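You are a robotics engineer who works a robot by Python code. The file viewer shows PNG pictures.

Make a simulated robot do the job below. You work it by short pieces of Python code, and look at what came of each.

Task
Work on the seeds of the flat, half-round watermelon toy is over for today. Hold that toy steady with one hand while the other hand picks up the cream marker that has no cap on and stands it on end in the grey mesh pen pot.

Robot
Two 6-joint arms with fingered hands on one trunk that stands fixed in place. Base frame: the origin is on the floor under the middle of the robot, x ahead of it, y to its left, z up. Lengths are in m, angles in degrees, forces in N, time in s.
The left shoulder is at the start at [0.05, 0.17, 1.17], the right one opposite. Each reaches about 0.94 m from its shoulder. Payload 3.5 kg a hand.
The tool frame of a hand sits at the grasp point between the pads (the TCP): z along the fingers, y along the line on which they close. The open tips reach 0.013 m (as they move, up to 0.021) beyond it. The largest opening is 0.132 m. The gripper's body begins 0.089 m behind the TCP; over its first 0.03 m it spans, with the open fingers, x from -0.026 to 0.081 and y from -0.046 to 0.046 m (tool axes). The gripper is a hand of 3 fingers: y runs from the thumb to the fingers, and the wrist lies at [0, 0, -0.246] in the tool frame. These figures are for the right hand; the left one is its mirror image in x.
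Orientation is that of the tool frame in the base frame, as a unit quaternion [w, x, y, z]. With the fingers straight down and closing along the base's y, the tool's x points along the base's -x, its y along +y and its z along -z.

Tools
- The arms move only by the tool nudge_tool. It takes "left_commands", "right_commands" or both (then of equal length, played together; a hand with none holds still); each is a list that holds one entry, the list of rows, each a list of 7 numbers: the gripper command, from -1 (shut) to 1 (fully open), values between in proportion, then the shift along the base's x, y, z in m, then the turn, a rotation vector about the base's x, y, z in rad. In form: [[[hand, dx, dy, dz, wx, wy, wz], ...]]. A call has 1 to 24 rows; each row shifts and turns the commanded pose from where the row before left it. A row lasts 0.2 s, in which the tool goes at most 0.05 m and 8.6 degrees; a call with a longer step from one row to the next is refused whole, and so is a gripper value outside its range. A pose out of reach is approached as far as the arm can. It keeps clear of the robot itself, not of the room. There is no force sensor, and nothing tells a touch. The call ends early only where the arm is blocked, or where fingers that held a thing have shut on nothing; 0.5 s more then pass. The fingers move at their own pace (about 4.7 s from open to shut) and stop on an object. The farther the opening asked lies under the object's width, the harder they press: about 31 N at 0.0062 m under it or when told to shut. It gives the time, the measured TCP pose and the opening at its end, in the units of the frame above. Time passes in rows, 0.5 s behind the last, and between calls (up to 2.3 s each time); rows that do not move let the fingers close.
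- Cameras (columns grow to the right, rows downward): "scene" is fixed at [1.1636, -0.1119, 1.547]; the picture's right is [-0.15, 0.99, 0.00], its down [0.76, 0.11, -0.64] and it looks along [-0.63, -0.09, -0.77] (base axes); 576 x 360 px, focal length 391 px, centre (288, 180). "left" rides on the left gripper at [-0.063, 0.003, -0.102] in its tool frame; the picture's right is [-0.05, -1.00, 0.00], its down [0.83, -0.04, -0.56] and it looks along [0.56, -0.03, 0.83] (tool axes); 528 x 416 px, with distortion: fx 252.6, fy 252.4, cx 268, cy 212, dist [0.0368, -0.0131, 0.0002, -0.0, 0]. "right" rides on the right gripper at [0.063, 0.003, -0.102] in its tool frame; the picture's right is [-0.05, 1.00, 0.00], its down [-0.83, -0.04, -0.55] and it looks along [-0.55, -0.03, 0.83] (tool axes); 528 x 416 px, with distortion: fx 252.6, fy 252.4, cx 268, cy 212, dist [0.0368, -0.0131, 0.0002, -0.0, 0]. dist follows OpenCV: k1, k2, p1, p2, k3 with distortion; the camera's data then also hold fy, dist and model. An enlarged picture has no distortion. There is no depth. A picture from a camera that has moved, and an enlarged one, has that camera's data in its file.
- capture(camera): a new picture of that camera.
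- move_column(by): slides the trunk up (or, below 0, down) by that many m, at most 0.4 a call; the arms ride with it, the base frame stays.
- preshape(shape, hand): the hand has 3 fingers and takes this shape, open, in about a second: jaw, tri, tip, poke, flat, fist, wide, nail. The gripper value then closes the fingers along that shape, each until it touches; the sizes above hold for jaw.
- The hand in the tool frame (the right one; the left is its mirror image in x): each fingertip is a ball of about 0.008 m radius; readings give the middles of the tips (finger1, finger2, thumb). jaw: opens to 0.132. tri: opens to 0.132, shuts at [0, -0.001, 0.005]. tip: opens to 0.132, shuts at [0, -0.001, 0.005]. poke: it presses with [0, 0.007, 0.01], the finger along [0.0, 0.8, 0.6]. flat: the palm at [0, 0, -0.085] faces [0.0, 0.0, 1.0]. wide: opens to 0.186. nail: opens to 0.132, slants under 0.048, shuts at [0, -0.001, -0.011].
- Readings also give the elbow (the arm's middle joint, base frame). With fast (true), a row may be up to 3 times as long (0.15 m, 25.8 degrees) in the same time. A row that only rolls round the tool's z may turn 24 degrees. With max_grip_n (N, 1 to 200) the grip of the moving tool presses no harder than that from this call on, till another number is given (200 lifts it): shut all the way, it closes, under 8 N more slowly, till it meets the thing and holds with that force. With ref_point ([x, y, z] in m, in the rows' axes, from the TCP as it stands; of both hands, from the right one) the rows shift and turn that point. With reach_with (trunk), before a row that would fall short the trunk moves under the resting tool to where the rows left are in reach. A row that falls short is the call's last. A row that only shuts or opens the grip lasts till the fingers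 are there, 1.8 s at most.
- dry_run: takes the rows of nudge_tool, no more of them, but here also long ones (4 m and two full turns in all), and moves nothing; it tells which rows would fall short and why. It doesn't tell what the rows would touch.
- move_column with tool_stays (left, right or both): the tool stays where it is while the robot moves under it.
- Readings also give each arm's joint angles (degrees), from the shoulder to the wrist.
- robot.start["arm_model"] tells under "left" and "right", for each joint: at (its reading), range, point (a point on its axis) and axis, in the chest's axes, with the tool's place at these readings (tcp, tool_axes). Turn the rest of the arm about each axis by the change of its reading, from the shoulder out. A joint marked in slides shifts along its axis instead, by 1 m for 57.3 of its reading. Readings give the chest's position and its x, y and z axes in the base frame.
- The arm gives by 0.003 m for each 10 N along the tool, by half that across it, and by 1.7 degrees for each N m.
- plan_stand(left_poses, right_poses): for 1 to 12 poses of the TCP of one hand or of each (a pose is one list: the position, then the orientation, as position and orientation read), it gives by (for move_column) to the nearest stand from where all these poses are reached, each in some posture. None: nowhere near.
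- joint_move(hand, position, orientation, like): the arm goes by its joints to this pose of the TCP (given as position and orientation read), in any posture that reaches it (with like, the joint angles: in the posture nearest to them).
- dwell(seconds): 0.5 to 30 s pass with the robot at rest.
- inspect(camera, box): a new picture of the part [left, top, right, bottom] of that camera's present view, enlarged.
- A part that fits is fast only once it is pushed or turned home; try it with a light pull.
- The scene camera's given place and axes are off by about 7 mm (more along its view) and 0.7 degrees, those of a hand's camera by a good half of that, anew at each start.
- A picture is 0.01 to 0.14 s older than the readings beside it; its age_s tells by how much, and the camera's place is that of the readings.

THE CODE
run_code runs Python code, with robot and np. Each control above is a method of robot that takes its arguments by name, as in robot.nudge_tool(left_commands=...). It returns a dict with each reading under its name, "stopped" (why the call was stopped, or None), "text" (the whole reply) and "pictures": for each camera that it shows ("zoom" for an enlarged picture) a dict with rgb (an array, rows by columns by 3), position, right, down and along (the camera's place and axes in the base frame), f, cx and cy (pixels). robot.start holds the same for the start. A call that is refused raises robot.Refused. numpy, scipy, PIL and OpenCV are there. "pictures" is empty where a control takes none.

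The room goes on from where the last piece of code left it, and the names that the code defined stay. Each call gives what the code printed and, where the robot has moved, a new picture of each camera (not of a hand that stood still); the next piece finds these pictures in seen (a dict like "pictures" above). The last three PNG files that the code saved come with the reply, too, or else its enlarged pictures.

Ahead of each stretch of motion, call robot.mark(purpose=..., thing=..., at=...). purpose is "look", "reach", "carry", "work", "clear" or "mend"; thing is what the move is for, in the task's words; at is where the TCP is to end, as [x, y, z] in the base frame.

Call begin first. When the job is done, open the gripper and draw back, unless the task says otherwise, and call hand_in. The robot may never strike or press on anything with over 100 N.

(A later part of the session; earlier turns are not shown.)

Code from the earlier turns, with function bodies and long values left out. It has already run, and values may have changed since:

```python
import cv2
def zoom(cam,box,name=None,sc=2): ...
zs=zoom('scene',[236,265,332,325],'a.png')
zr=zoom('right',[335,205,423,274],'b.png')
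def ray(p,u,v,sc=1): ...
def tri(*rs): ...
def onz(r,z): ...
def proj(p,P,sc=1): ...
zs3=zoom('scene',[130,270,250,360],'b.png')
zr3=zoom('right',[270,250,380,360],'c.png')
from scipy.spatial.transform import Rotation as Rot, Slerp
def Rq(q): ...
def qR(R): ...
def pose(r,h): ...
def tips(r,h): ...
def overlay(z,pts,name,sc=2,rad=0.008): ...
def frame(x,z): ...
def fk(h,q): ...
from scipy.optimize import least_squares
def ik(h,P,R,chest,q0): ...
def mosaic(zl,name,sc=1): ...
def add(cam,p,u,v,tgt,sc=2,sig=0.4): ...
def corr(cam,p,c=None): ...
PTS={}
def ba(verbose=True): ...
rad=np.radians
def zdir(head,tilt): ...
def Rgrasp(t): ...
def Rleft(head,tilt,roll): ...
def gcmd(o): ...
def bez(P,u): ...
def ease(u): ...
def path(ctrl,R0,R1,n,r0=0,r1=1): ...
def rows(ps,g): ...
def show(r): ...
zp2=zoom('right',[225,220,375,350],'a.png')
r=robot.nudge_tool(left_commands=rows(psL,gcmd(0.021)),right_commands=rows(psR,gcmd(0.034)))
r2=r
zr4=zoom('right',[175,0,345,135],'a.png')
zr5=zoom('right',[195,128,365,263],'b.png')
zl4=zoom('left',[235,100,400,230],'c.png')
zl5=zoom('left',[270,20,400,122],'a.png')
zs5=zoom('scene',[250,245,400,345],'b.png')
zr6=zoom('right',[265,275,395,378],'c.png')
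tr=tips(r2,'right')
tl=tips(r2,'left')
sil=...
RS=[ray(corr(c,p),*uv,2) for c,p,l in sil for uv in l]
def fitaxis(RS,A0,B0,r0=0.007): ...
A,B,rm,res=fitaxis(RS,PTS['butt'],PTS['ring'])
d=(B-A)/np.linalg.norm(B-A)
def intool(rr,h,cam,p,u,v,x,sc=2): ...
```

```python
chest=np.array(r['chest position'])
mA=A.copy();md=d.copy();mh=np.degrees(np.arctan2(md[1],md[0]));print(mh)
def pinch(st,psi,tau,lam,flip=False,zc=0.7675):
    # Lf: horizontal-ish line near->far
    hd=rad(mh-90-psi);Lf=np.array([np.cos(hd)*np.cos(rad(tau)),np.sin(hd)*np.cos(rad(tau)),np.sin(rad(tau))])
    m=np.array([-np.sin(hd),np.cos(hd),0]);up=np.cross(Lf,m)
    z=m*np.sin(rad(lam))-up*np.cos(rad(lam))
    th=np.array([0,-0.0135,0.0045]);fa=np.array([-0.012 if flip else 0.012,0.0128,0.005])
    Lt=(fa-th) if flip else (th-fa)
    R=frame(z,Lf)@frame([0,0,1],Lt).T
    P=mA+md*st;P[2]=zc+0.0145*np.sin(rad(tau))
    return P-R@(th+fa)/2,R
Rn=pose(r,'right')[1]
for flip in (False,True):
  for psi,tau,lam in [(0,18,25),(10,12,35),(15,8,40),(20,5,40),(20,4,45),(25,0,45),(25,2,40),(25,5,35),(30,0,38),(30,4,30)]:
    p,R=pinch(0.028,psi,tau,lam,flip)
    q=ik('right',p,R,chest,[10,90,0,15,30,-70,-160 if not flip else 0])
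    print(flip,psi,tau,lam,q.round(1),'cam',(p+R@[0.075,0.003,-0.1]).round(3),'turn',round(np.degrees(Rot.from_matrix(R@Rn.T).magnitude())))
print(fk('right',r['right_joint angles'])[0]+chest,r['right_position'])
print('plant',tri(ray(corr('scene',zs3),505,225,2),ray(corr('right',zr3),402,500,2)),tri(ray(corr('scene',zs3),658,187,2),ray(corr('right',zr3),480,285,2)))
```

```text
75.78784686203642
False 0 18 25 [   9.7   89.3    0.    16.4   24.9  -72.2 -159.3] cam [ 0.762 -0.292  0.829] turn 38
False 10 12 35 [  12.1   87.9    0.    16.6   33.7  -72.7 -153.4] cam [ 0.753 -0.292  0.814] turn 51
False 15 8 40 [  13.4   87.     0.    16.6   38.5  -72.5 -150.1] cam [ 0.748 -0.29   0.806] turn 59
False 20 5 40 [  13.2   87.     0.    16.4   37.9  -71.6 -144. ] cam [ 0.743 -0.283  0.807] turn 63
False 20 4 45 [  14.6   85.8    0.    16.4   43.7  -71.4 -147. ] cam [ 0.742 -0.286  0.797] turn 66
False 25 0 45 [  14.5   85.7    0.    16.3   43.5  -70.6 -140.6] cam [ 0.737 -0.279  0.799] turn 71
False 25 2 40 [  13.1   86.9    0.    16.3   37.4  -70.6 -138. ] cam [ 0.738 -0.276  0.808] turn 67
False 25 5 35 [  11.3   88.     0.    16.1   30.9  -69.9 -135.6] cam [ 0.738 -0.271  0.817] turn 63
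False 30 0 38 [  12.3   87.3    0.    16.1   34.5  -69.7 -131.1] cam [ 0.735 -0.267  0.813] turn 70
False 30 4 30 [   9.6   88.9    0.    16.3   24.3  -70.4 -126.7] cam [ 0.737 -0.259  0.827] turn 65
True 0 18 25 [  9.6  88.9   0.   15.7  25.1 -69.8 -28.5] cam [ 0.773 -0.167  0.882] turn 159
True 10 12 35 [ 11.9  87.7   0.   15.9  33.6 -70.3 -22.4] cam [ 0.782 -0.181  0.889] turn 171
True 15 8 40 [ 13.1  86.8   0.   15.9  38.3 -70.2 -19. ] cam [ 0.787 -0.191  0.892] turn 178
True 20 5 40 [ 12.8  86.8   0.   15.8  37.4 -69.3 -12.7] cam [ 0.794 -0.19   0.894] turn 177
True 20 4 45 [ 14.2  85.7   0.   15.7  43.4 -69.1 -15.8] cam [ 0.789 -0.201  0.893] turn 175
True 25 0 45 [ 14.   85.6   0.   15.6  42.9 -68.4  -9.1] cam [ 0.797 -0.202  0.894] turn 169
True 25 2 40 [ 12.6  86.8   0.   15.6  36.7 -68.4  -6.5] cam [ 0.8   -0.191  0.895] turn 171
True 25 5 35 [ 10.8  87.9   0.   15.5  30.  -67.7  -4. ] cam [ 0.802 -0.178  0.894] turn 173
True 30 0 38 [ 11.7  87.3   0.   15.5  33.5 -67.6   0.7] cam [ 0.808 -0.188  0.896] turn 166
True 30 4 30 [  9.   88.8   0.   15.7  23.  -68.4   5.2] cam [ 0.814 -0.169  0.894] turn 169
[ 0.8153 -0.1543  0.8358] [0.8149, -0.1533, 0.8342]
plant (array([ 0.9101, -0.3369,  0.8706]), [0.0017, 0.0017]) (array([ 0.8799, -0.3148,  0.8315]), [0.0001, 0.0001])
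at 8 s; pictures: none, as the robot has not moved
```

```python
fw=np.array([md[1],-md[0],0])
def mk(P): q=np.array(P)-mA;return np.array([q@md,q@fw,P[2]]).round(4)   # station, across(+far), z
for psi,tau,lam,off in [(20,6,38,0.008),(18,7,40,0.009),(22,5,40,0.009),(20,6,40,0.010),(16,7,40,0.011)]:
    p,R=pinch(0.026,psi,tau,lam);p=p-fw*off
    q=ik('right',p,R,chest,[10,90,0,15,30,-70,-160])
    print(psi,tau,lam,off,q.round(1),p,'cam',(p+R@[0.075,0.003,-0.1]).round(3))
    for w in (0.0135,0.0255,0.030):print('   w',w,'thumb',mk(p+R@[0,-w,0.0045]),'A',mk(p+R@[0.012,w,0.005]),'B',mk(p+R@[-0.012,w,0.005]))
    pr,Rr=pose(r,'right')
    print('  ',robot.dry_run(right_commands=rows([(pr,Rr),(p,R)],0))['text'][:90])
```

```text
20 6 38 0.008 [  12.7   87.4    0.    15.9   35.4  -71.3 -143.2] [ 0.8287 -0.2066  0.7764] cam [ 0.735 -0.281  0.811]
   w 0.0135 thumb [0.0211 0.0055 0.7705] A [ 0.0314 -0.022   0.7676] B [ 0.0448 -0.0081  0.7819]
   w 0.0255 thumb [0.0137 0.0147 0.7685] A [ 0.0388 -0.0313  0.7697] B [ 0.0522 -0.0173  0.784 ]
   w 0.03 thumb [0.0109 0.0182 0.7677] A [ 0.0416 -0.0347  0.7705] B [ 0.055  -0.0208  0.7847]
   every row is in reach
right fingertips at the last pose, as now bent (base frame): [[0.807
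18 7 40 0.009 [  13.4   86.9    0.    15.8   38.   -71.4 -147. ] [ 0.8275 -0.2064  0.7767] cam [ 0.735 -0.285  0.807]
   w 0.0135 thumb [0.0216 0.0046 0.771 ] A [ 0.0309 -0.0232  0.7676] B [ 0.0444 -0.0102  0.7826]
   w 0.0255 thumb [0.0146 0.0142 0.769 ] A [ 0.0378 -0.0328  0.7696] B [ 0.0514 -0.0198  0.7846]
   w 0.03 thumb [0.012  0.0178 0.7683] A [ 0.0405 -0.0363  0.7704] B [ 0.054  -0.0233  0.7854]
   every row is in reach
right fingertips at the last pose, as now bent (base frame): [[0.806
22 5 40 0.009 [  13.2   86.9    0.    15.6   37.4  -70.3 -142.3] [ 0.8277 -0.2067  0.7761] cam [ 0.731 -0.28   0.807]
   w 0.0135 thumb [0.0206 0.0044 0.77  ] A [ 0.0318 -0.0229  0.7676] B [ 0.0443 -0.0085  0.7824]
   w 0.0255 thumb [0.013  0.0133 0.7676] A [ 0.0395 -0.0318  0.77  ] B [ 0.0519 -0.0175  0.7847]
   w 0.03 thumb [0.0102 0.0167 0.7667] A [ 0.0423 -0.0352  0.7709] B [ 0.0547 -0.0208  0.7856]
   every row is in reach
right fingertips at the last pose, as now bent (base frame): [[0.807
20 6 40 0.01 [  13.3   86.9    0.    15.7   37.7  -70.8 -144.7] [ 0.8266 -0.2063  0.7764] cam [ 0.732 -0.282  0.807]
   w 0.0135 thumb [0.0211 0.0035 0.7705] A [ 0.0314 -0.0241  0.7676] B [ 0.0443 -0.0103  0.7825]
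   w 0.0255 thumb [0.0138 0.0128 0.7683] A [ 0.0387 -0.0333  0.7698] B [ 0.0517 -0.0196  0.7847]
   w 0.03 thumb [0.011  0.0163 0.7675] A [ 0.0414 -0.0368  0.7706] B [ 0.0544 -0.0231  0.7855]
   every row is in reach
right fingertips at the last pose, as now bent (base frame): [[0.805
16 7 40 0.011 [  13.5   86.9    0.    16.    38.5  -72.7 -148.8] [ 0.8255 -0.2058  0.7767] cam [ 0.736 -0.288  0.807]
   w 0.0135 thumb [0.0221 0.0028 0.771 ] A [ 0.0304 -0.0254  0.7676] B [ 0.0443 -0.0128  0.7826]
   w 0.0255 thumb [0.0154 0.0126 0.769 ] A [ 0.037  -0.0352  0.7696] B [ 0.051  -0.0226  0.7846]
   w 0.03 thumb [0.0129 0.0163 0.7683] A [ 0.0395 -0.0388  0.7704] B [ 0.0535 -0.0263  0.7854]
   every row is in reach
right fingertips at the last pose, as now bent (base frame): [[0.803
at 8 s; pictures: scene
```

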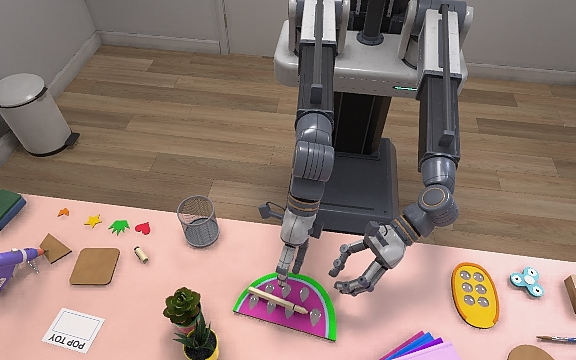

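```python
Gp,GR=pinch(0.032,20,6,40);Gp=Gp-fw*0.010
print(Gp,ik('right',Gp,GR,chest,[10,90,0,15,30,-70,-160]).round(2))
pr,Rr=pose(r,'right');pl,Rl=pose(r,'left')
Lc=pl+np.array([0.0148,-0.0243,-0.0415])
Rp=Gp+np.array([-0.003,-0.003,0.024])
psR=path([pr,pr+[-0.002,-0.03,0],Rp+[-0.004,-0.003,0.015],Rp],Rr,GR,13)
psL=path([pl,pl+[0.010,-0.017,-0.005],Lc+[0,0,0.015],Lc+[0,0,0.005],Lc],Rl,Rl,13)
L=rows(psL,gcmd(0.021));Rw=rows(psR,gcmd(0.051))
t=robot.dry_run(left_commands=L,right_commands=Rw)['text'];print(t)
assert t.startswith('every')
robot.mark(purpose='reach',thing='watermelon toy, to hold it steady by its rim',at=Lc.round(4).tolist())
r=robot.nudge_tool(left_commands=L,right_commands=Rw);show(r);r3=r;print(Lc,Rp)
zl7=zoom('left',[190,140,390,298],'a.png')
zr7=zoom('right',[160,90,400,280],'b.png')
zs7=zoom('scene',[225,255,375,349],'c.png')
```

```text
[ 0.8281 -0.2005  0.7764] [  12.75   86.92    0.     15.69   37.61  -70.52 -144.24]
every row is in reach
left fingertips at the last pose, as now bent (base frame): [[0.836, -0.075, 0.786], [0.836, -0.062, 0.766], [0.802, -0.084, 0.767]]
right fingertips at the last pose, as now bent (base frame): [[0.804, -0.187, 0.793], [0.82, -0.178, 0.808], [0.842, -0.222, 0.792]]
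stopped None t 10.6 chest [0.0015, -0.0005, 1.0002]
left [0.8173, -0.0719, 0.7746] [0.472, 0.508, 0.701, -0.165] 0.0209 [-6.0, 81.1, 0.0, 13.5, 58.3, -50.3, -2.5] 
   tips [[-0.0117, 0.0174, 0.0053], [0.0123, 0.0192, 0.0055], [-0.0006, -0.02, 0.004]] 
   base [[0.8355, -0.0747, 0.786], [0.8362, -0.0607, 0.7664], [0.8019, -0.0837, 0.7681]]
right [0.8251, -0.2043, 0.7996] [0.286, -0.271, 0.899, 0.19] 0.0509 [13.1, 89.1, 0.0, 15.5, 37.2, -72.4, -142.9] 
   tips [[0.012, 0.0341, 0.0048], [-0.0115, 0.0343, 0.005], [-0.0005, -0.0353, 0.0047]] 
   base [[0.7985, -0.1798, 0.7949], [0.8146, -0.1707, 0.8093], [0.8484, -0.2293, 0.7897]]
[ 0.8176 -0.0732  0.7739] [ 0.8251 -0.2035  0.8004]
at 11 s; pictures: scene, right, left, a.png, b.png, c.png
```

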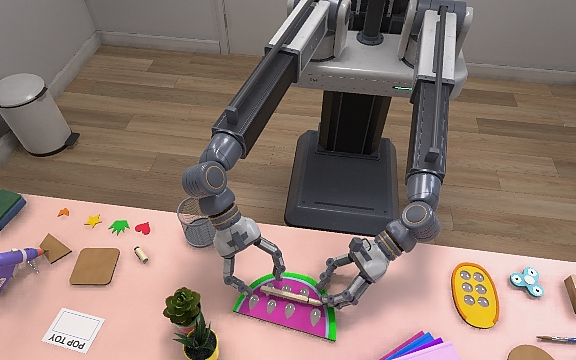

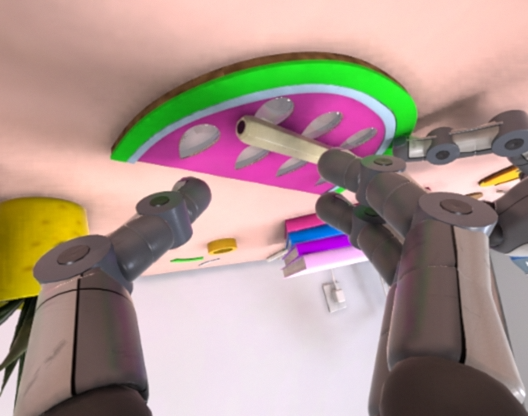

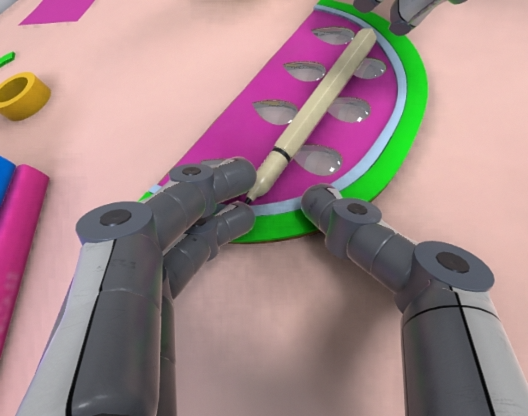

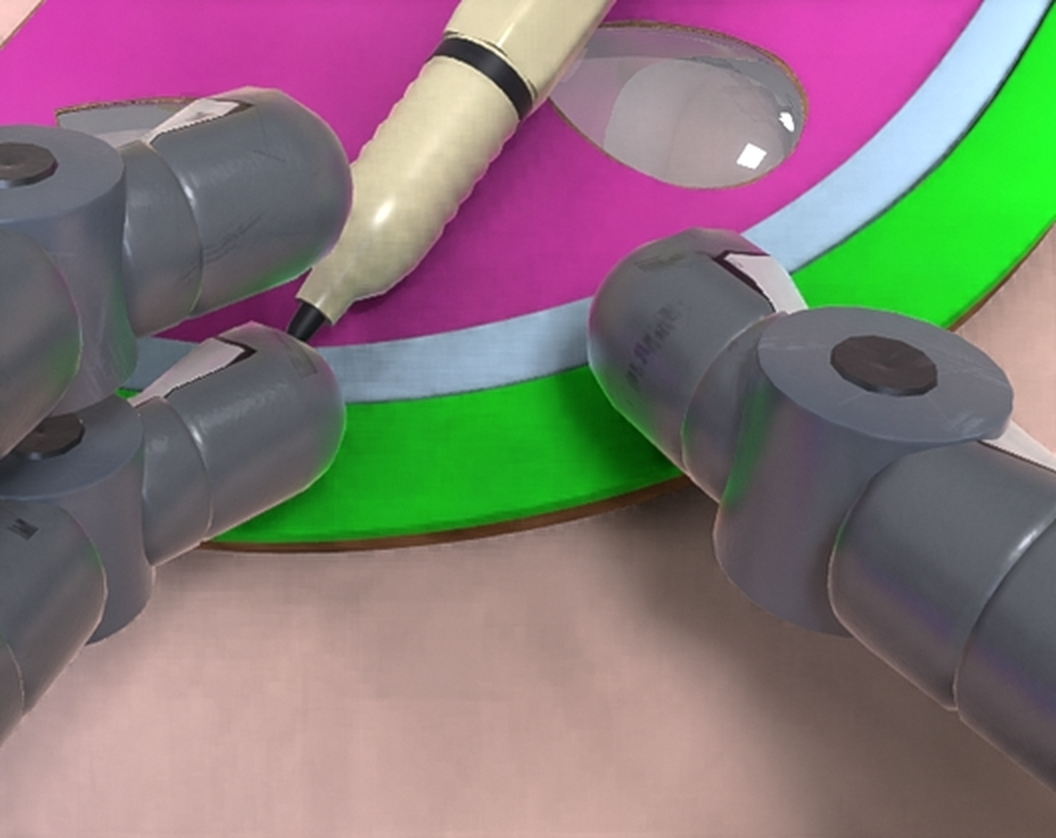

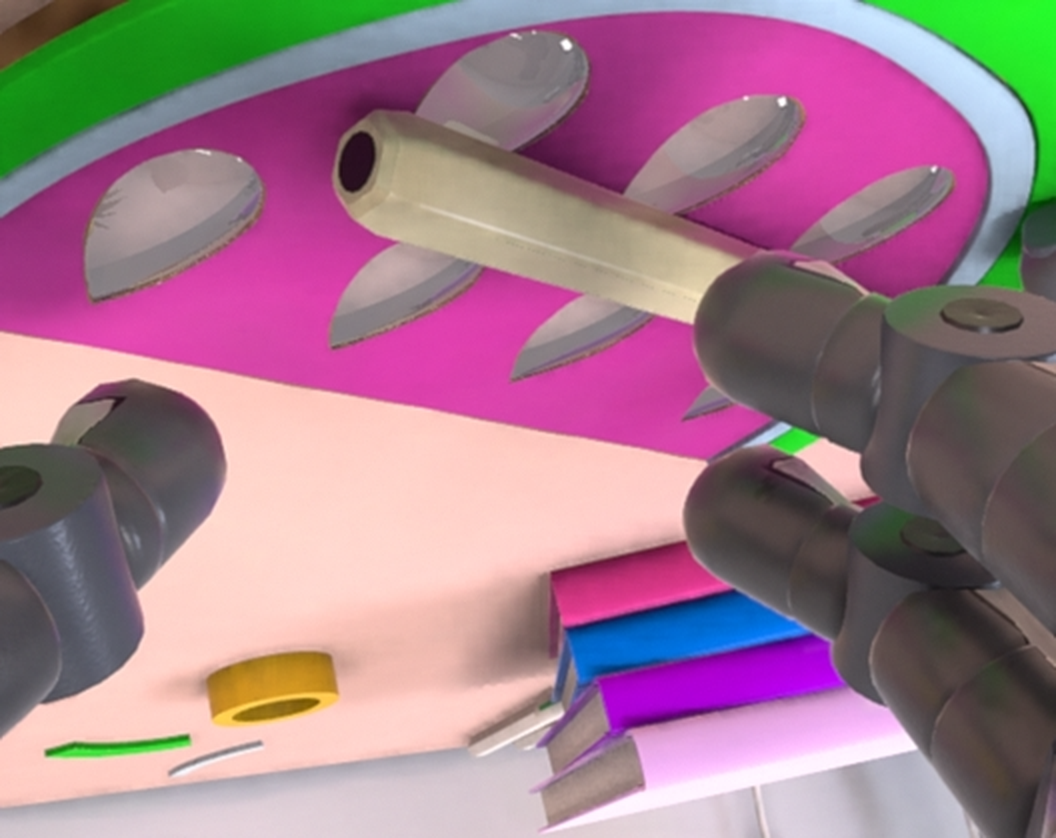

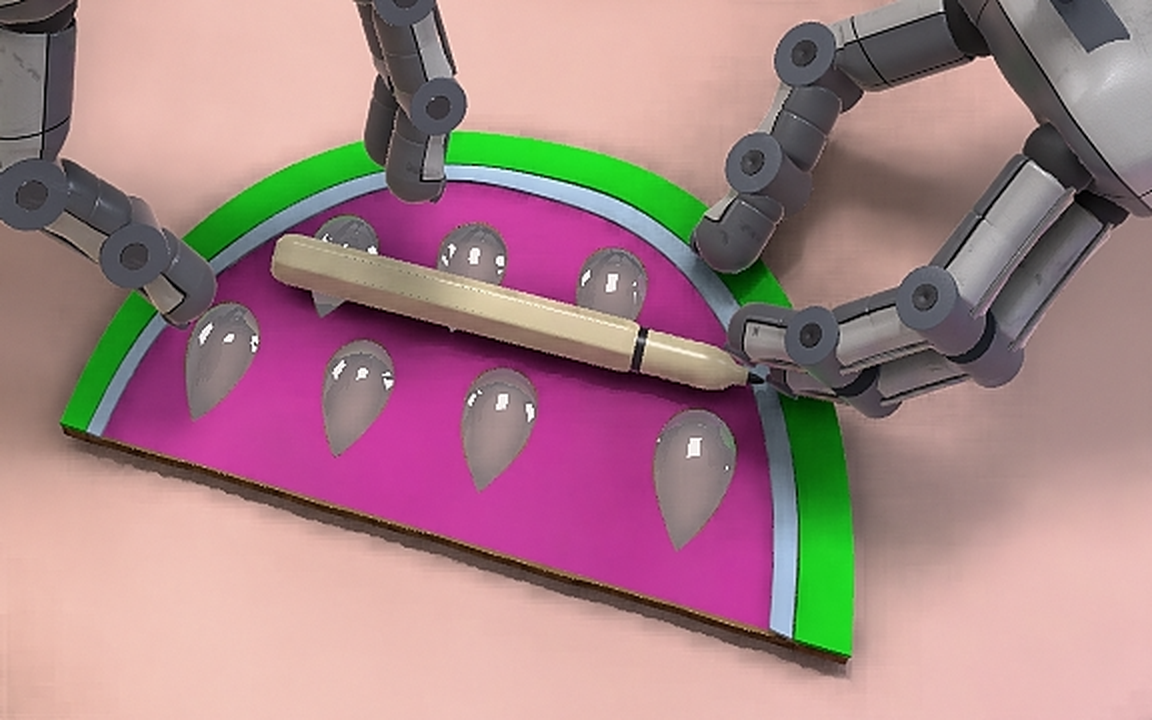

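```python
zl8=zoom('left',[235,0,435,158],'a.png')
zr8=zoom('right',[340,60,480,190],'b.png')
zr9=zoom('right',[95,40,295,198],'c.png')
def T(*a): return tri(*[ray(corr(c,p),u,v,2) for c,p,u,v in a])
for n,a,b in [('s1',(193,420),(93,302)),('s2',(338,457),(332,349)),('s3',(481,492),(511,381)),('s4',(678,550),(682,419))]:
    print(n,PTS[n],*T(('scene',zs7,*a),('right',zr7,*b)), proj(corr('scene',zs7),PTS[n],2),proj(corr('right',zr7),PTS[n],2))
for n in('gL','gR'):print(n,proj(corr('scene',zs7),PTS[n],2),proj(corr('right',zr9),PTS[n],2))
for n in('s1','s2','s3'):print(n,proj(corr('left',zl8),PTS[n],2))
```

```text
s1 [ 0.8693 -0.223   0.7571] [ 0.869  -0.2242  0.7557] [0.0004, 0.0004] [195.0097 420.1086] [105.2165 313.1059]
s2 [ 0.8736 -0.1833  0.7569] [ 0.8736 -0.1837  0.7557] [0.001, 0.001] [335.69   456.9433] [341.3895 354.9369]
s3 [ 0.8772 -0.1437  0.7571] [ 0.8774 -0.1439  0.7558] [0.0009, 0.0009] [478.9288 491.3238] [518.9377 386.6734]
s4 [ 0.8851 -0.0892  0.7565] [ 0.8853 -0.0899  0.7559] [0.0009, 0.0009] [677.8949 551.1858] [689.8533 421.4344]
gL [ 59.217  424.2433] [ 91.5583 645.5606]
gR [849.962  654.5224] [1254.9049  835.4919]
s1 [407.5084 155.9733]
s2 [258.6698 335.9185]
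s3 [ 96.1041 534.1819]
at 11 s; pictures: a.png, b.png, c.png
```

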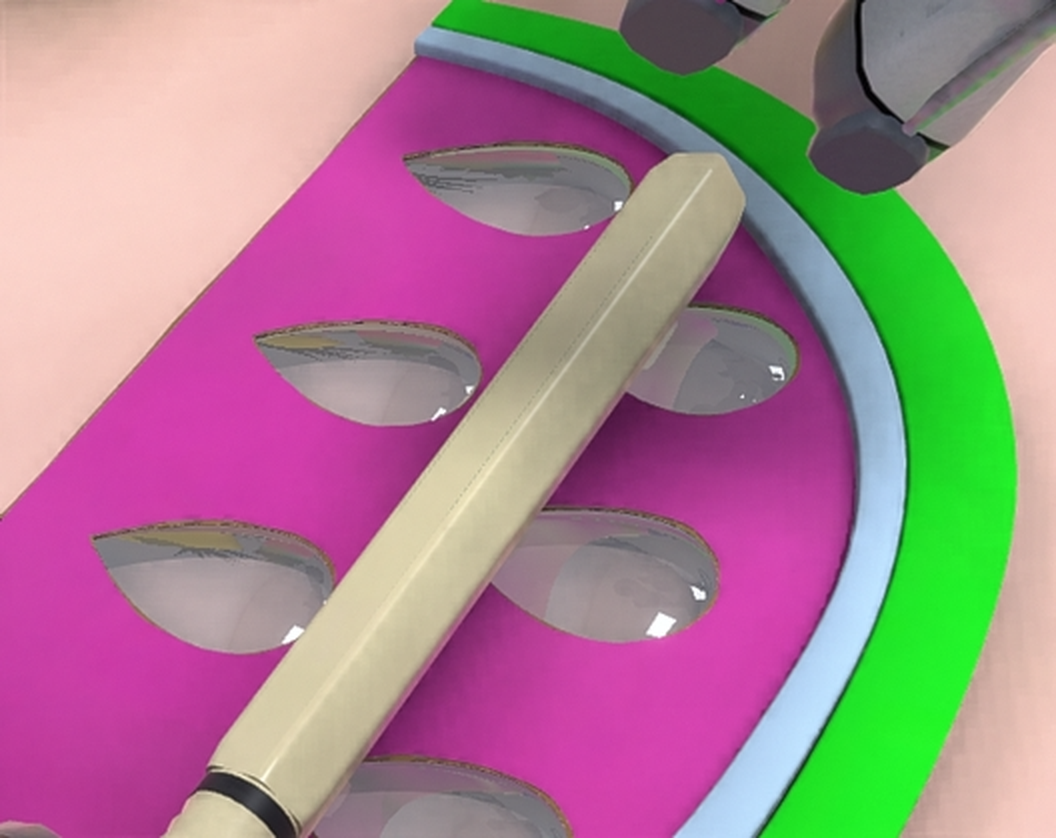

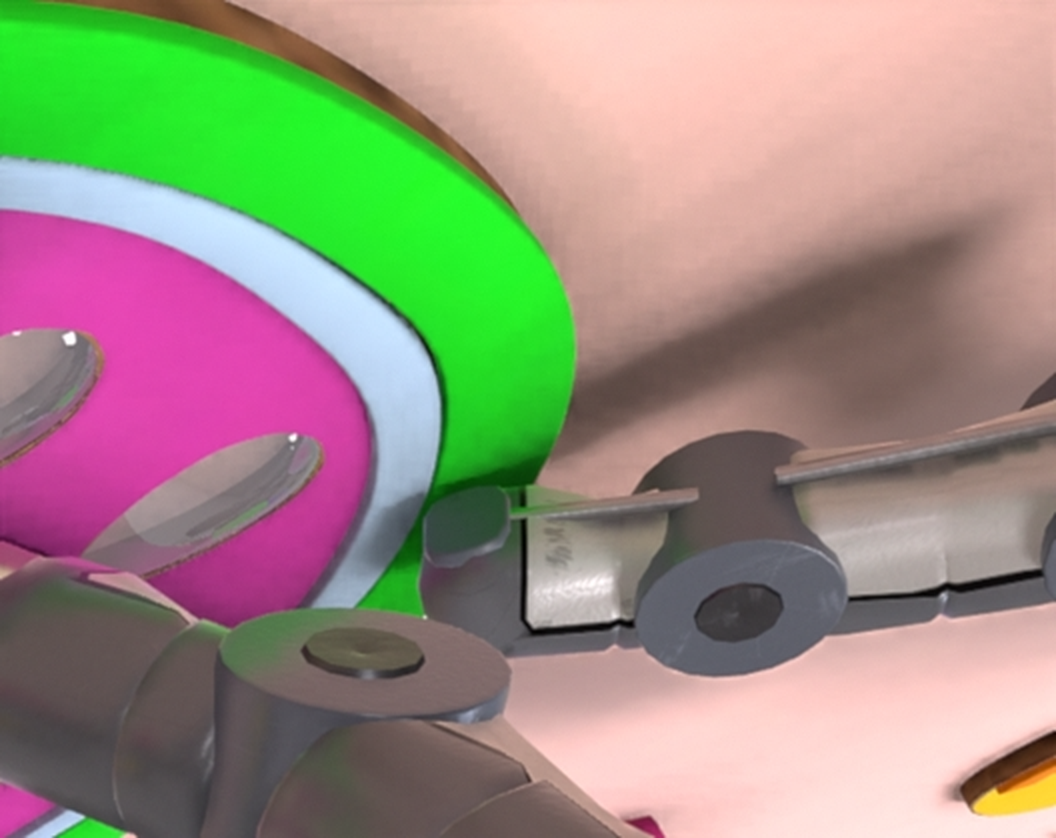

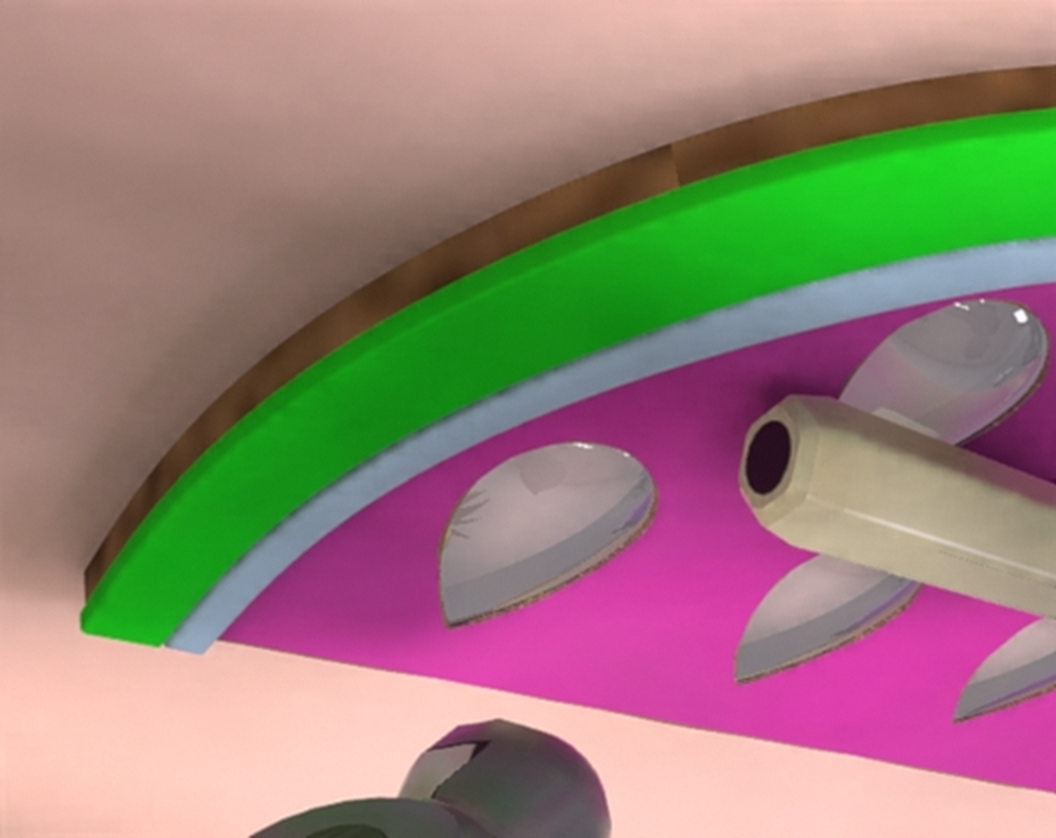

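```python
for n,b in [('s1',(93,302)),('s2',(332,349)),('s3',(511,381)),('s4',(682,419))]:add('right',zr7,*b,n,sig=0.4)
for n,b in [('s1',(401,158)),('s2',(252,336)),('s3',(90,537))]:add('left',zl8,*b,n,sig=0.4)
add('right',zr9,85,633,'gL');add('left',zl7,54,108,'s4')
ba()
sil=[('right',zr7,[(450,131),(600,188),(740,243),(400,242),(550,285),(690,324)]),
     ('left',zl8,[(620,212),(420,470),(230,735),(735,230),(560,482),(340,780)]),
     ('scene',zs7,[(310,239),(530,293),(620,317),(295,285),(450,324),(620,366)])]
RS=[ray(corr(c,p),*uv,2) for c,p,l in sil for uv in l]
bt=T(('right',zr7,357,162),('scene',zs7,279,256));print('butt',bt)
rg=T(('left',zl7,478,92),('scene',zs7,640,349));print('ring',rg)
A,B,rm,res=fitaxis(RS,bt[0],rg[0]);print(A,B,rm,res)
d=(B-A)/np.linalg.norm(B-A);print(d,'nib',A+d*0.139,'left finger',tips(r,'left')[1])
zs8=zoom('scene',[225,255,375,349]);print(np.abs(cv2.GaussianBlur(zs8['rgb'].astype(np.float32),(0,0),1.5)-cv2.GaussianBlur(zs7['rgb'].astype(np.float32),(0,0),1.5)).max())
zs9=zoom('scene',[295,275,365,319],'a.png')
zl9=zoom('left',[215,175,300,242],'b.png')
```

```text
scene [  5.9157   1.3726 -14.8459] [ 0.3639  0.3416 -0.173 ]
right [1.2911 3.4609 0.343 ] [-0.2771 -0.1465  0.1125]
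left [-3.5971 -1.798   5.0675] [-0.0151 -0.4067 -0.1726]
butt [ 0.8286 -0.2345  0.763 ] [('s', 0.1), ('r', 0.1)]
corner [ 0.8781 -0.2472  0.7553] [('s', 0.7), ('r', 0.7), ('r', 0.2)]
gL [ 0.8767 -0.2593  0.7566] [('l', 0.3), ('s', 0.2), ('r', 0.1), ('r', 2.1), ('r', 0.2)]
gR [ 0.9065 -0.0422  0.7574] [('r', 0.2), ('s', 0.4)]
nib [ 0.8622 -0.0993  0.7645] [('r', 0.2), ('l', 0.3), ('s', 0.3)]
pot_bot [ 0.6993 -0.3765  0.757 ] [('s', 0.6), ('r', 1.0), ('r', 0.9)]
pot_top [ 0.6989 -0.3764  0.8446] [('s', 0.7), ('r', 1.1), ('r', 1.2)]
ring [ 0.8533 -0.1321  0.7653] [('s', 1.5), ('r', 1.3), ('r', 0.1), ('l', 0.4)]
s1 [ 0.8698 -0.2235  0.755 ] [('s', 0.4), ('r', 0.2), ('r', 0.1), ('l', 0.1), ('r', 0.5), ('l', 0.6)]
s2 [ 0.8742 -0.1836  0.7551] [('s', 0.4), ('r', 0.2), ('r', 0.1), ('l', 0.0), ('r', 0.3), ('l', 0.6)]
s3 [ 0.8778 -0.1438  0.7553] [('s', 0.3), ('r', 0.2), ('r', 0.1), ('l', 0.2), ('r', 0.3), ('l', 0.5)]
s4 [ 0.8859 -0.0892  0.7554] [('r', 0.3), ('s', 0.3), ('r', 0.6), ('l', 0.6)]
u1 [ 0.8353 -0.1941  0.7556] [('r', 0.1), ('l', 0.1)]
u2 [ 0.8343 -0.1576  0.7554] [('s', 0.1), ('r', 0.4), ('r', 0.4), ('l', 0.2)]
u3 [ 0.8373 -0.1168  0.7556] [('r', 0.2), ('l', 0.2), ('s', 0.3)]
known [('s', [-1.1, 0.3]), ('s', [-0.5, 0.3]), ('s', [0.0, -0.8]), ('s', [0.2, 0.8]), ('s', [0.9, 1.0]), ('s', [0.2, -0.1]), ('r', [-1.3, 0.7]), ('r', [-0.8, -0.1]), ('r', [-0.9, 0.7]), ('l', [0.3, -0.2]), ('l', [0.3, -0.1]), ('l', [1.9, -0.0]), ('r', [-0.3, 0.2]), ('r', [-1.2, -0.3]), ('r', [0.8, 0.8]), ('r', [0.2, 0.0]), ('r', [-0.2, 1.3]), ('r', [-0.8, 0.9]), ('l', [-0.3, -1.4]), ('l', [-1.7, -0.2]), ('l', [0.1, -0.9]), ('l', [-1.4, -1.1]), ('l', [0.3, -1.1]), ('s', [-1.0, -0.3]), ('s', [0.7, -0.3])]
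butt (array([ 0.823 , -0.2088,  0.7627]), [0.0002, 0.0002])
ring (array([ 0.8347, -0.1051,  0.7619]), [0.0002, 0.0002])
[ 0.8232 -0.2088  0.7633] [ 0.8344 -0.1051  0.7634] 0.006587611336348348 [ 0.6  0.6  0.3  0.1  0.2  0.2  0.   0.4 -0.4 -0.6 -0.  -0.6 -0.   0.1
 -0.3 -0.1 -0.1 -0.3]
[0.1081 0.9941 0.0009] nib [ 0.8382 -0.0706  0.7634] left finger [ 0.8362 -0.0607  0.7664]
1.7340469
at 11 s; pictures: a.png, b.png
```

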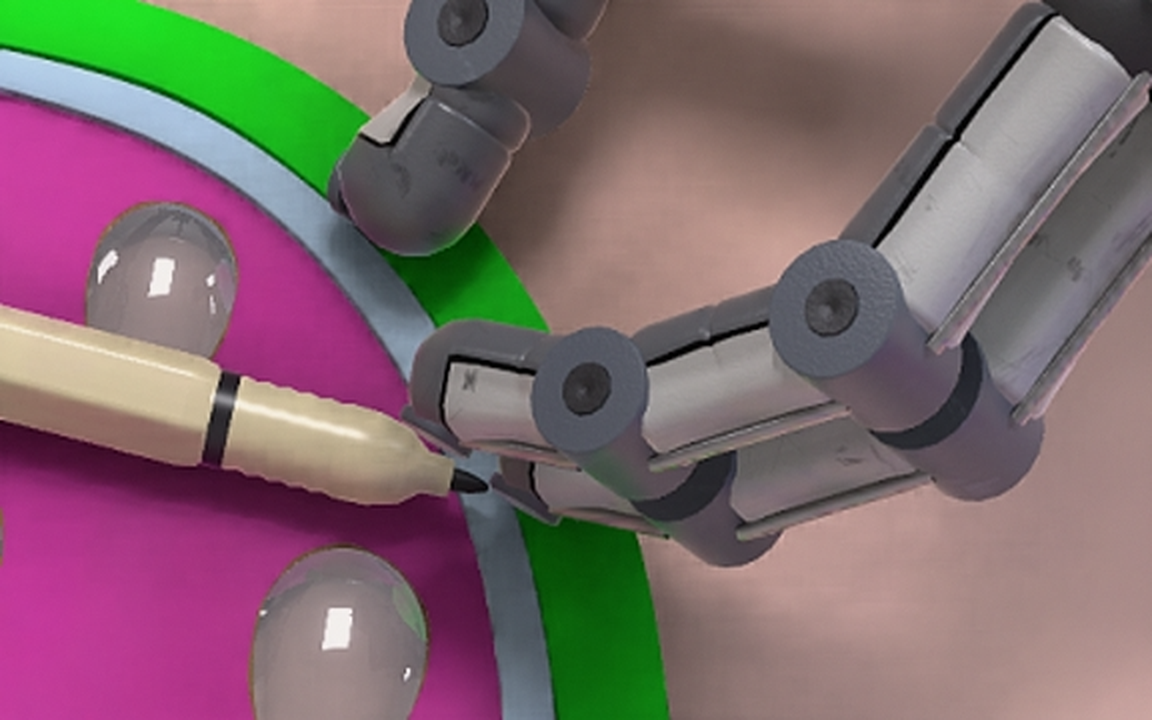

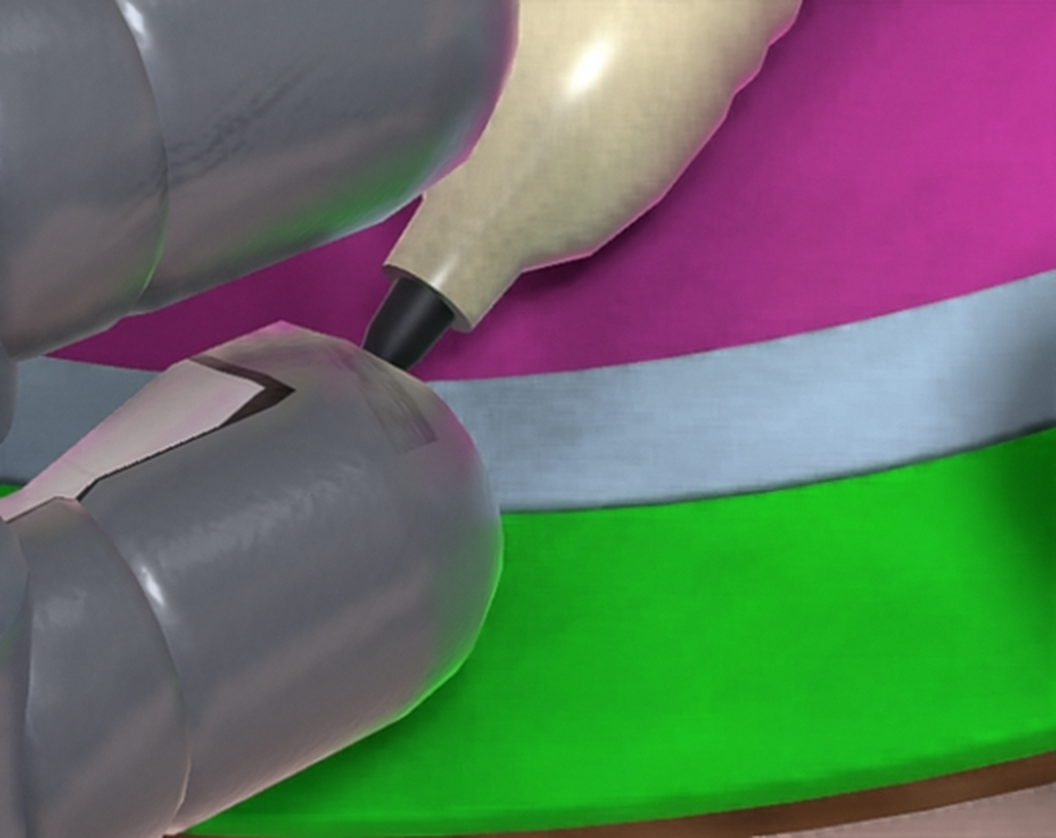

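```python
mA=A.copy();md=d.copy();mh=np.degrees(np.arctan2(md[1],md[0]));fw=np.array([md[1],-md[0],0])
_,GR=pinch(0.025,23,4.5,40)
th0=mA+md*0.022+fw*0.0205;th0[2]=0.7685
S0=th0-GR@np.array([-0.0005,-0.0353,0.0047])
print(S0,ik('right',S0,GR,chest,r['right_joint angles']).round(2),'A',mk(S0+GR@[0.012,0.034,0.005]),S0+GR@[0.012,0.034,0.005],'B',S0+GR@[-0.012,0.034,0.005])
pr,Rr=pose(r,'right');pl,Rl=pose(r,'left')
psR=path([pr,pr+(S0-pr)*[0.6,0.6,0.05],S0+[0,0,0.012],S0],Rr,GR,8)
dl=np.array([-0.002,-0.0005,-0.0038])
psL=path([pl,pl+dl],Rl,Rl,3);psL+= [psL[-1]]*5
L=rows(psL,gcmd(0.021));Rw=rows(psR,gcmd(0.051))
t=robot.dry_run(left_commands=L,right_commands=Rw)['text'];print(t)
assert t.startswith('every')
robot.mark(purpose='reach',thing='cream marker without a cap, the left hand holding the watermelon toy steady',at=S0.round(4).tolist())
r=robot.nudge_tool(left_commands=L,right_commands=Rw);show(r);r4=r;print(pl+dl,S0)
zl10=zoom('left',[190,140,390,298],'a.png')
zr10=zoom('right',[150,60,430,280],'b.png')
zs10=zoom('scene',[225,255,375,349],'c.png')
```

```text
[ 0.8206 -0.1665  0.7791] [  10.75   87.18    0.     15.85   38.41  -73.7  -145.66] A [ 0.0607 -0.038   0.775 ] [ 0.792  -0.1444  0.775 ] B [ 0.8079 -0.134   0.7896]
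every row is in reach
left fingertips at the last pose, as now bent (base frame): [[0.834, -0.076, 0.782], [0.834, -0.062, 0.762], [0.8, -0.084, 0.763]]
right fingertips at the last pose, as now bent (base frame): [[0.792, -0.144, 0.775], [0.808, -0.134, 0.79], [0.845, -0.189, 0.769]]
stopped None t 12.7 chest [0.0009, -0.0004, 1.0003]
left [0.817, -0.0732, 0.7736] [0.475, 0.505, 0.702, -0.166] 0.0197 [-6.0, 80.8, 0.0, 13.4, 58.9, -50.0, -2.8] 
   tips [[-0.0117, 0.0174, 0.0053], [0.0123, 0.0192, 0.0055], [0.0, -0.0182, 0.0032]] 
   base [[0.8352, -0.0758, 0.785], [0.8359, -0.062, 0.7654], [0.8028, -0.0834, 0.7675]]
right [0.8212, -0.165, 0.7788] [0.272, -0.308, 0.887, 0.21] 0.0509 [10.7, 87.3, 0.0, 15.8, 38.6, -73.5, -145.7] 
   tips [[0.012, 0.0341, 0.0048], [-0.0115, 0.0343, 0.005], [-0.0005, -0.0353, 0.0047]] 
   base [[0.7924, -0.143, 0.7748], [0.8079, -0.1326, 0.7891], [0.8465, -0.1877, 0.7683]]
[ 0.8153 -0.0724  0.7708] [ 0.8206 -0.1665  0.7791]
at 13 s; pictures: scene, right, a.png, b.png, c.png
```

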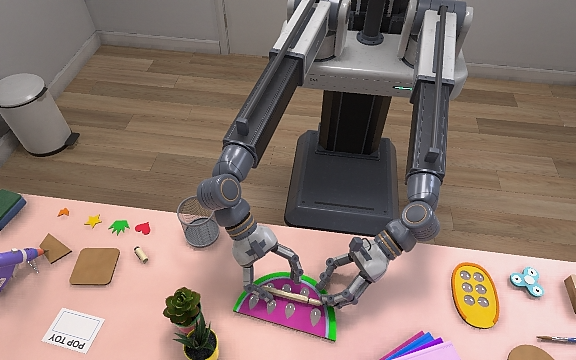

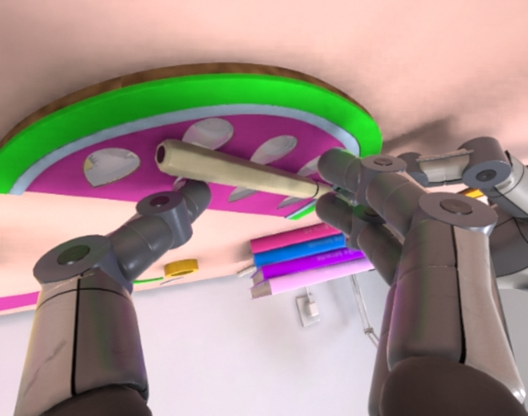

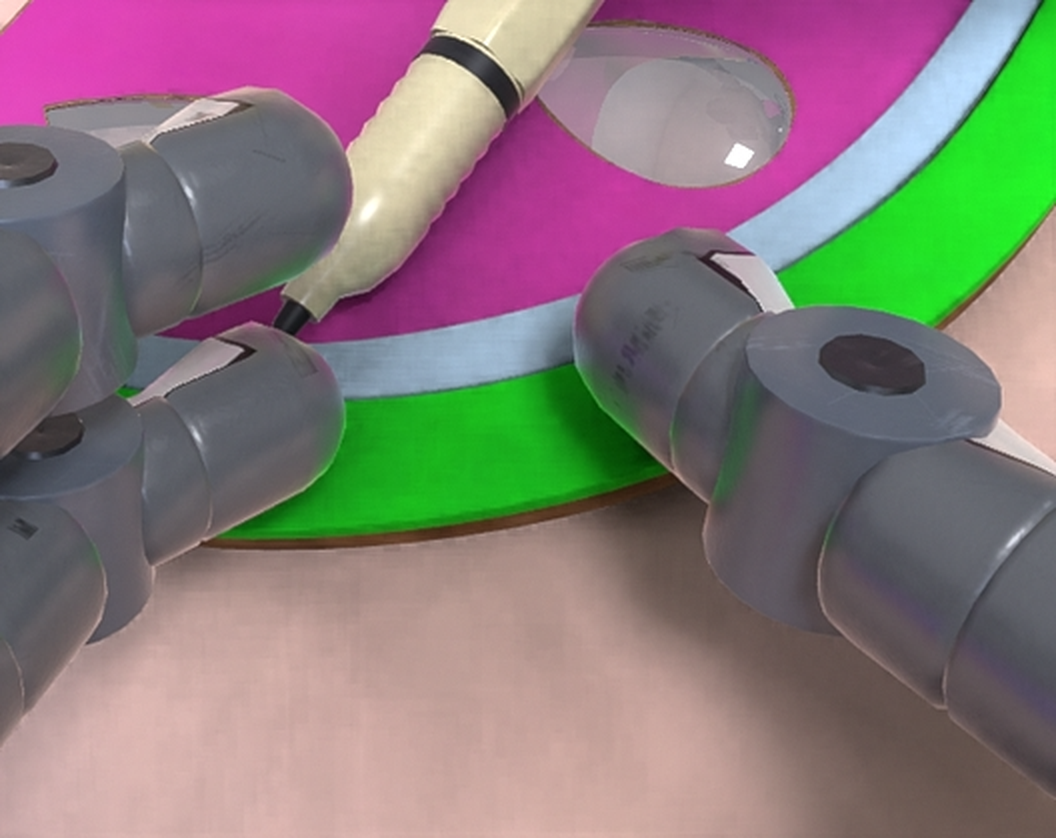

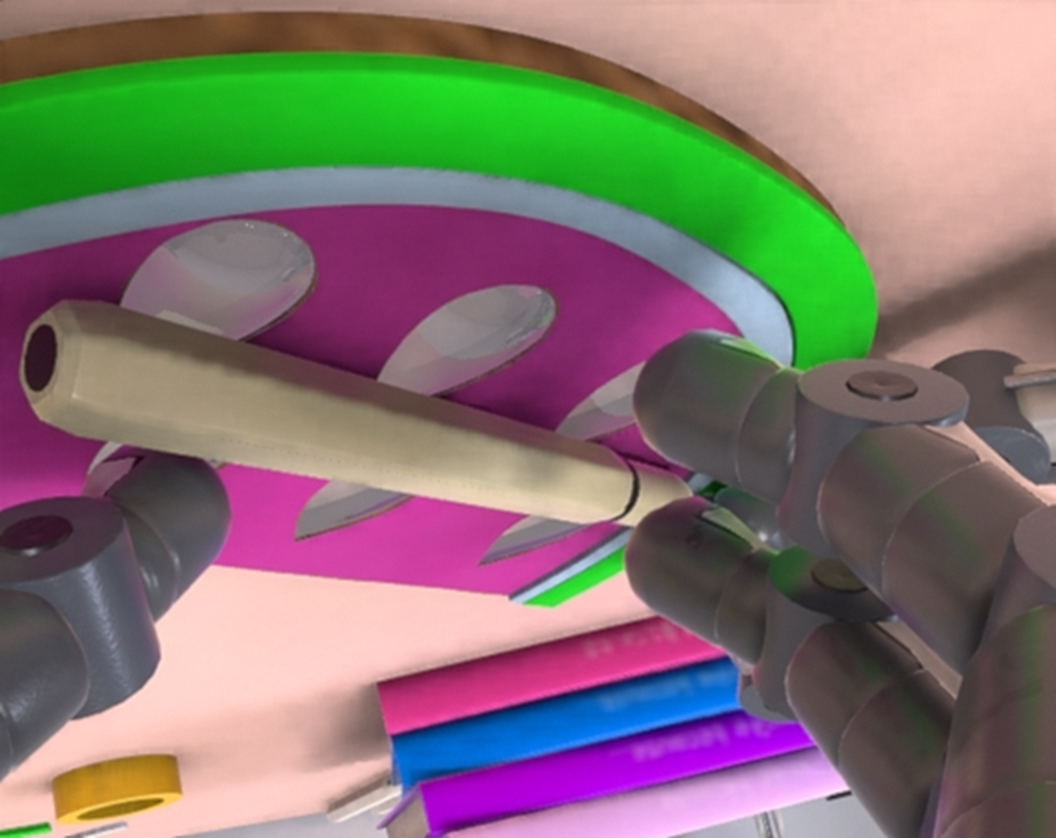

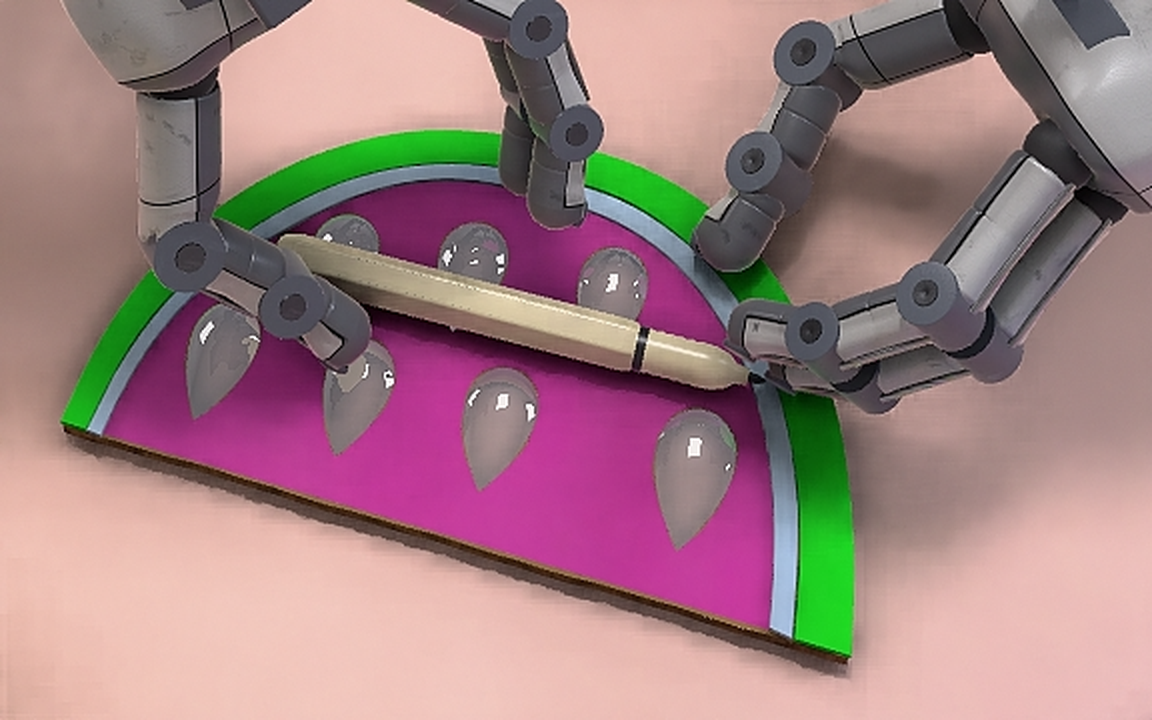

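```python
pr,Rr=pose(r,'right');t0=tips(r,'right')[2]
os_=np.linspace(0.0509,0.020,8)
ps=[]
for i,o in enumerate(os_):
    u=i/7;tt=t0+u*np.array([-0.0135,-0.004,0])+np.array([0,0,0.0008*np.sin(np.pi*u)])
    ps.append((tt-Rr@np.array([-0.0005,-(0.0353-(0.0509-o)/2),0.0047]),Rr))
print(ps[-1][0],ik('right',ps[-1][0],Rr,chest,r['right_joint angles']).round(2))
Rw=rows(ps,[gcmd(o) for o in os_[1:]])
t=robot.dry_run(right_commands=Rw)['text'];print(t)
assert t.startswith('every')
robot.mark(purpose='reach',thing='cream marker without a cap',at=ps[-1][0].round(4).tolist())
r=robot.nudge_tool(right_commands=Rw,max_grip_n=9);show(r);r5=r
zl11=zoom('left',[215,0,465,230],'a.png')
zr11=zoom('right',[170,90,370,248],'b.png')
zs11=zoom('scene',[225,255,375,349],'c.png')
```

```text
[ 0.8179 -0.1802  0.7756] [  11.91   86.87    0.     15.83   38.74  -74.05 -146.9 ]
every row is in reach
right fingertips at the last pose, as now bent (base frame): [[0.788, -0.16, 0.772], [0.804, -0.149, 0.786], [0.841, -0.205, 0.766]]
stopped None t 14.6 chest [0.0011, -0.0004, 1.0002]
left [0.8165, -0.0725, 0.7735] [0.474, 0.505, 0.702, -0.166] 0.0194 [-5.9, 80.9, 0.0, 13.5, 58.9, -50.3, -2.8] 
   tips [[-0.0117, 0.0174, 0.0053], [0.0118, 0.0195, 0.0053], [-0.0001, -0.019, 0.0043]] 
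   base [[0.8347, -0.0752, 0.7849], [0.8356, -0.0613, 0.7658], [0.8022, -0.0839, 0.7668]]
right [0.8165, -0.1809, 0.7768] [0.273, -0.307, 0.887, 0.21] 0.0217 [12.1, 87.0, 0.0, 15.8, 38.8, -74.2, -147.0] 
   tips [[0.0124, 0.0172, 0.0044], [-0.012, 0.0177, 0.005], [0.0005, -0.0172, 0.0029]] 
   base [[0.7985, -0.1714, 0.7694], [0.8146, -0.1602, 0.784], [0.8285, -0.192, 0.7708]]
at 15 s; pictures: scene, right, a.png, b.png, c.png
```

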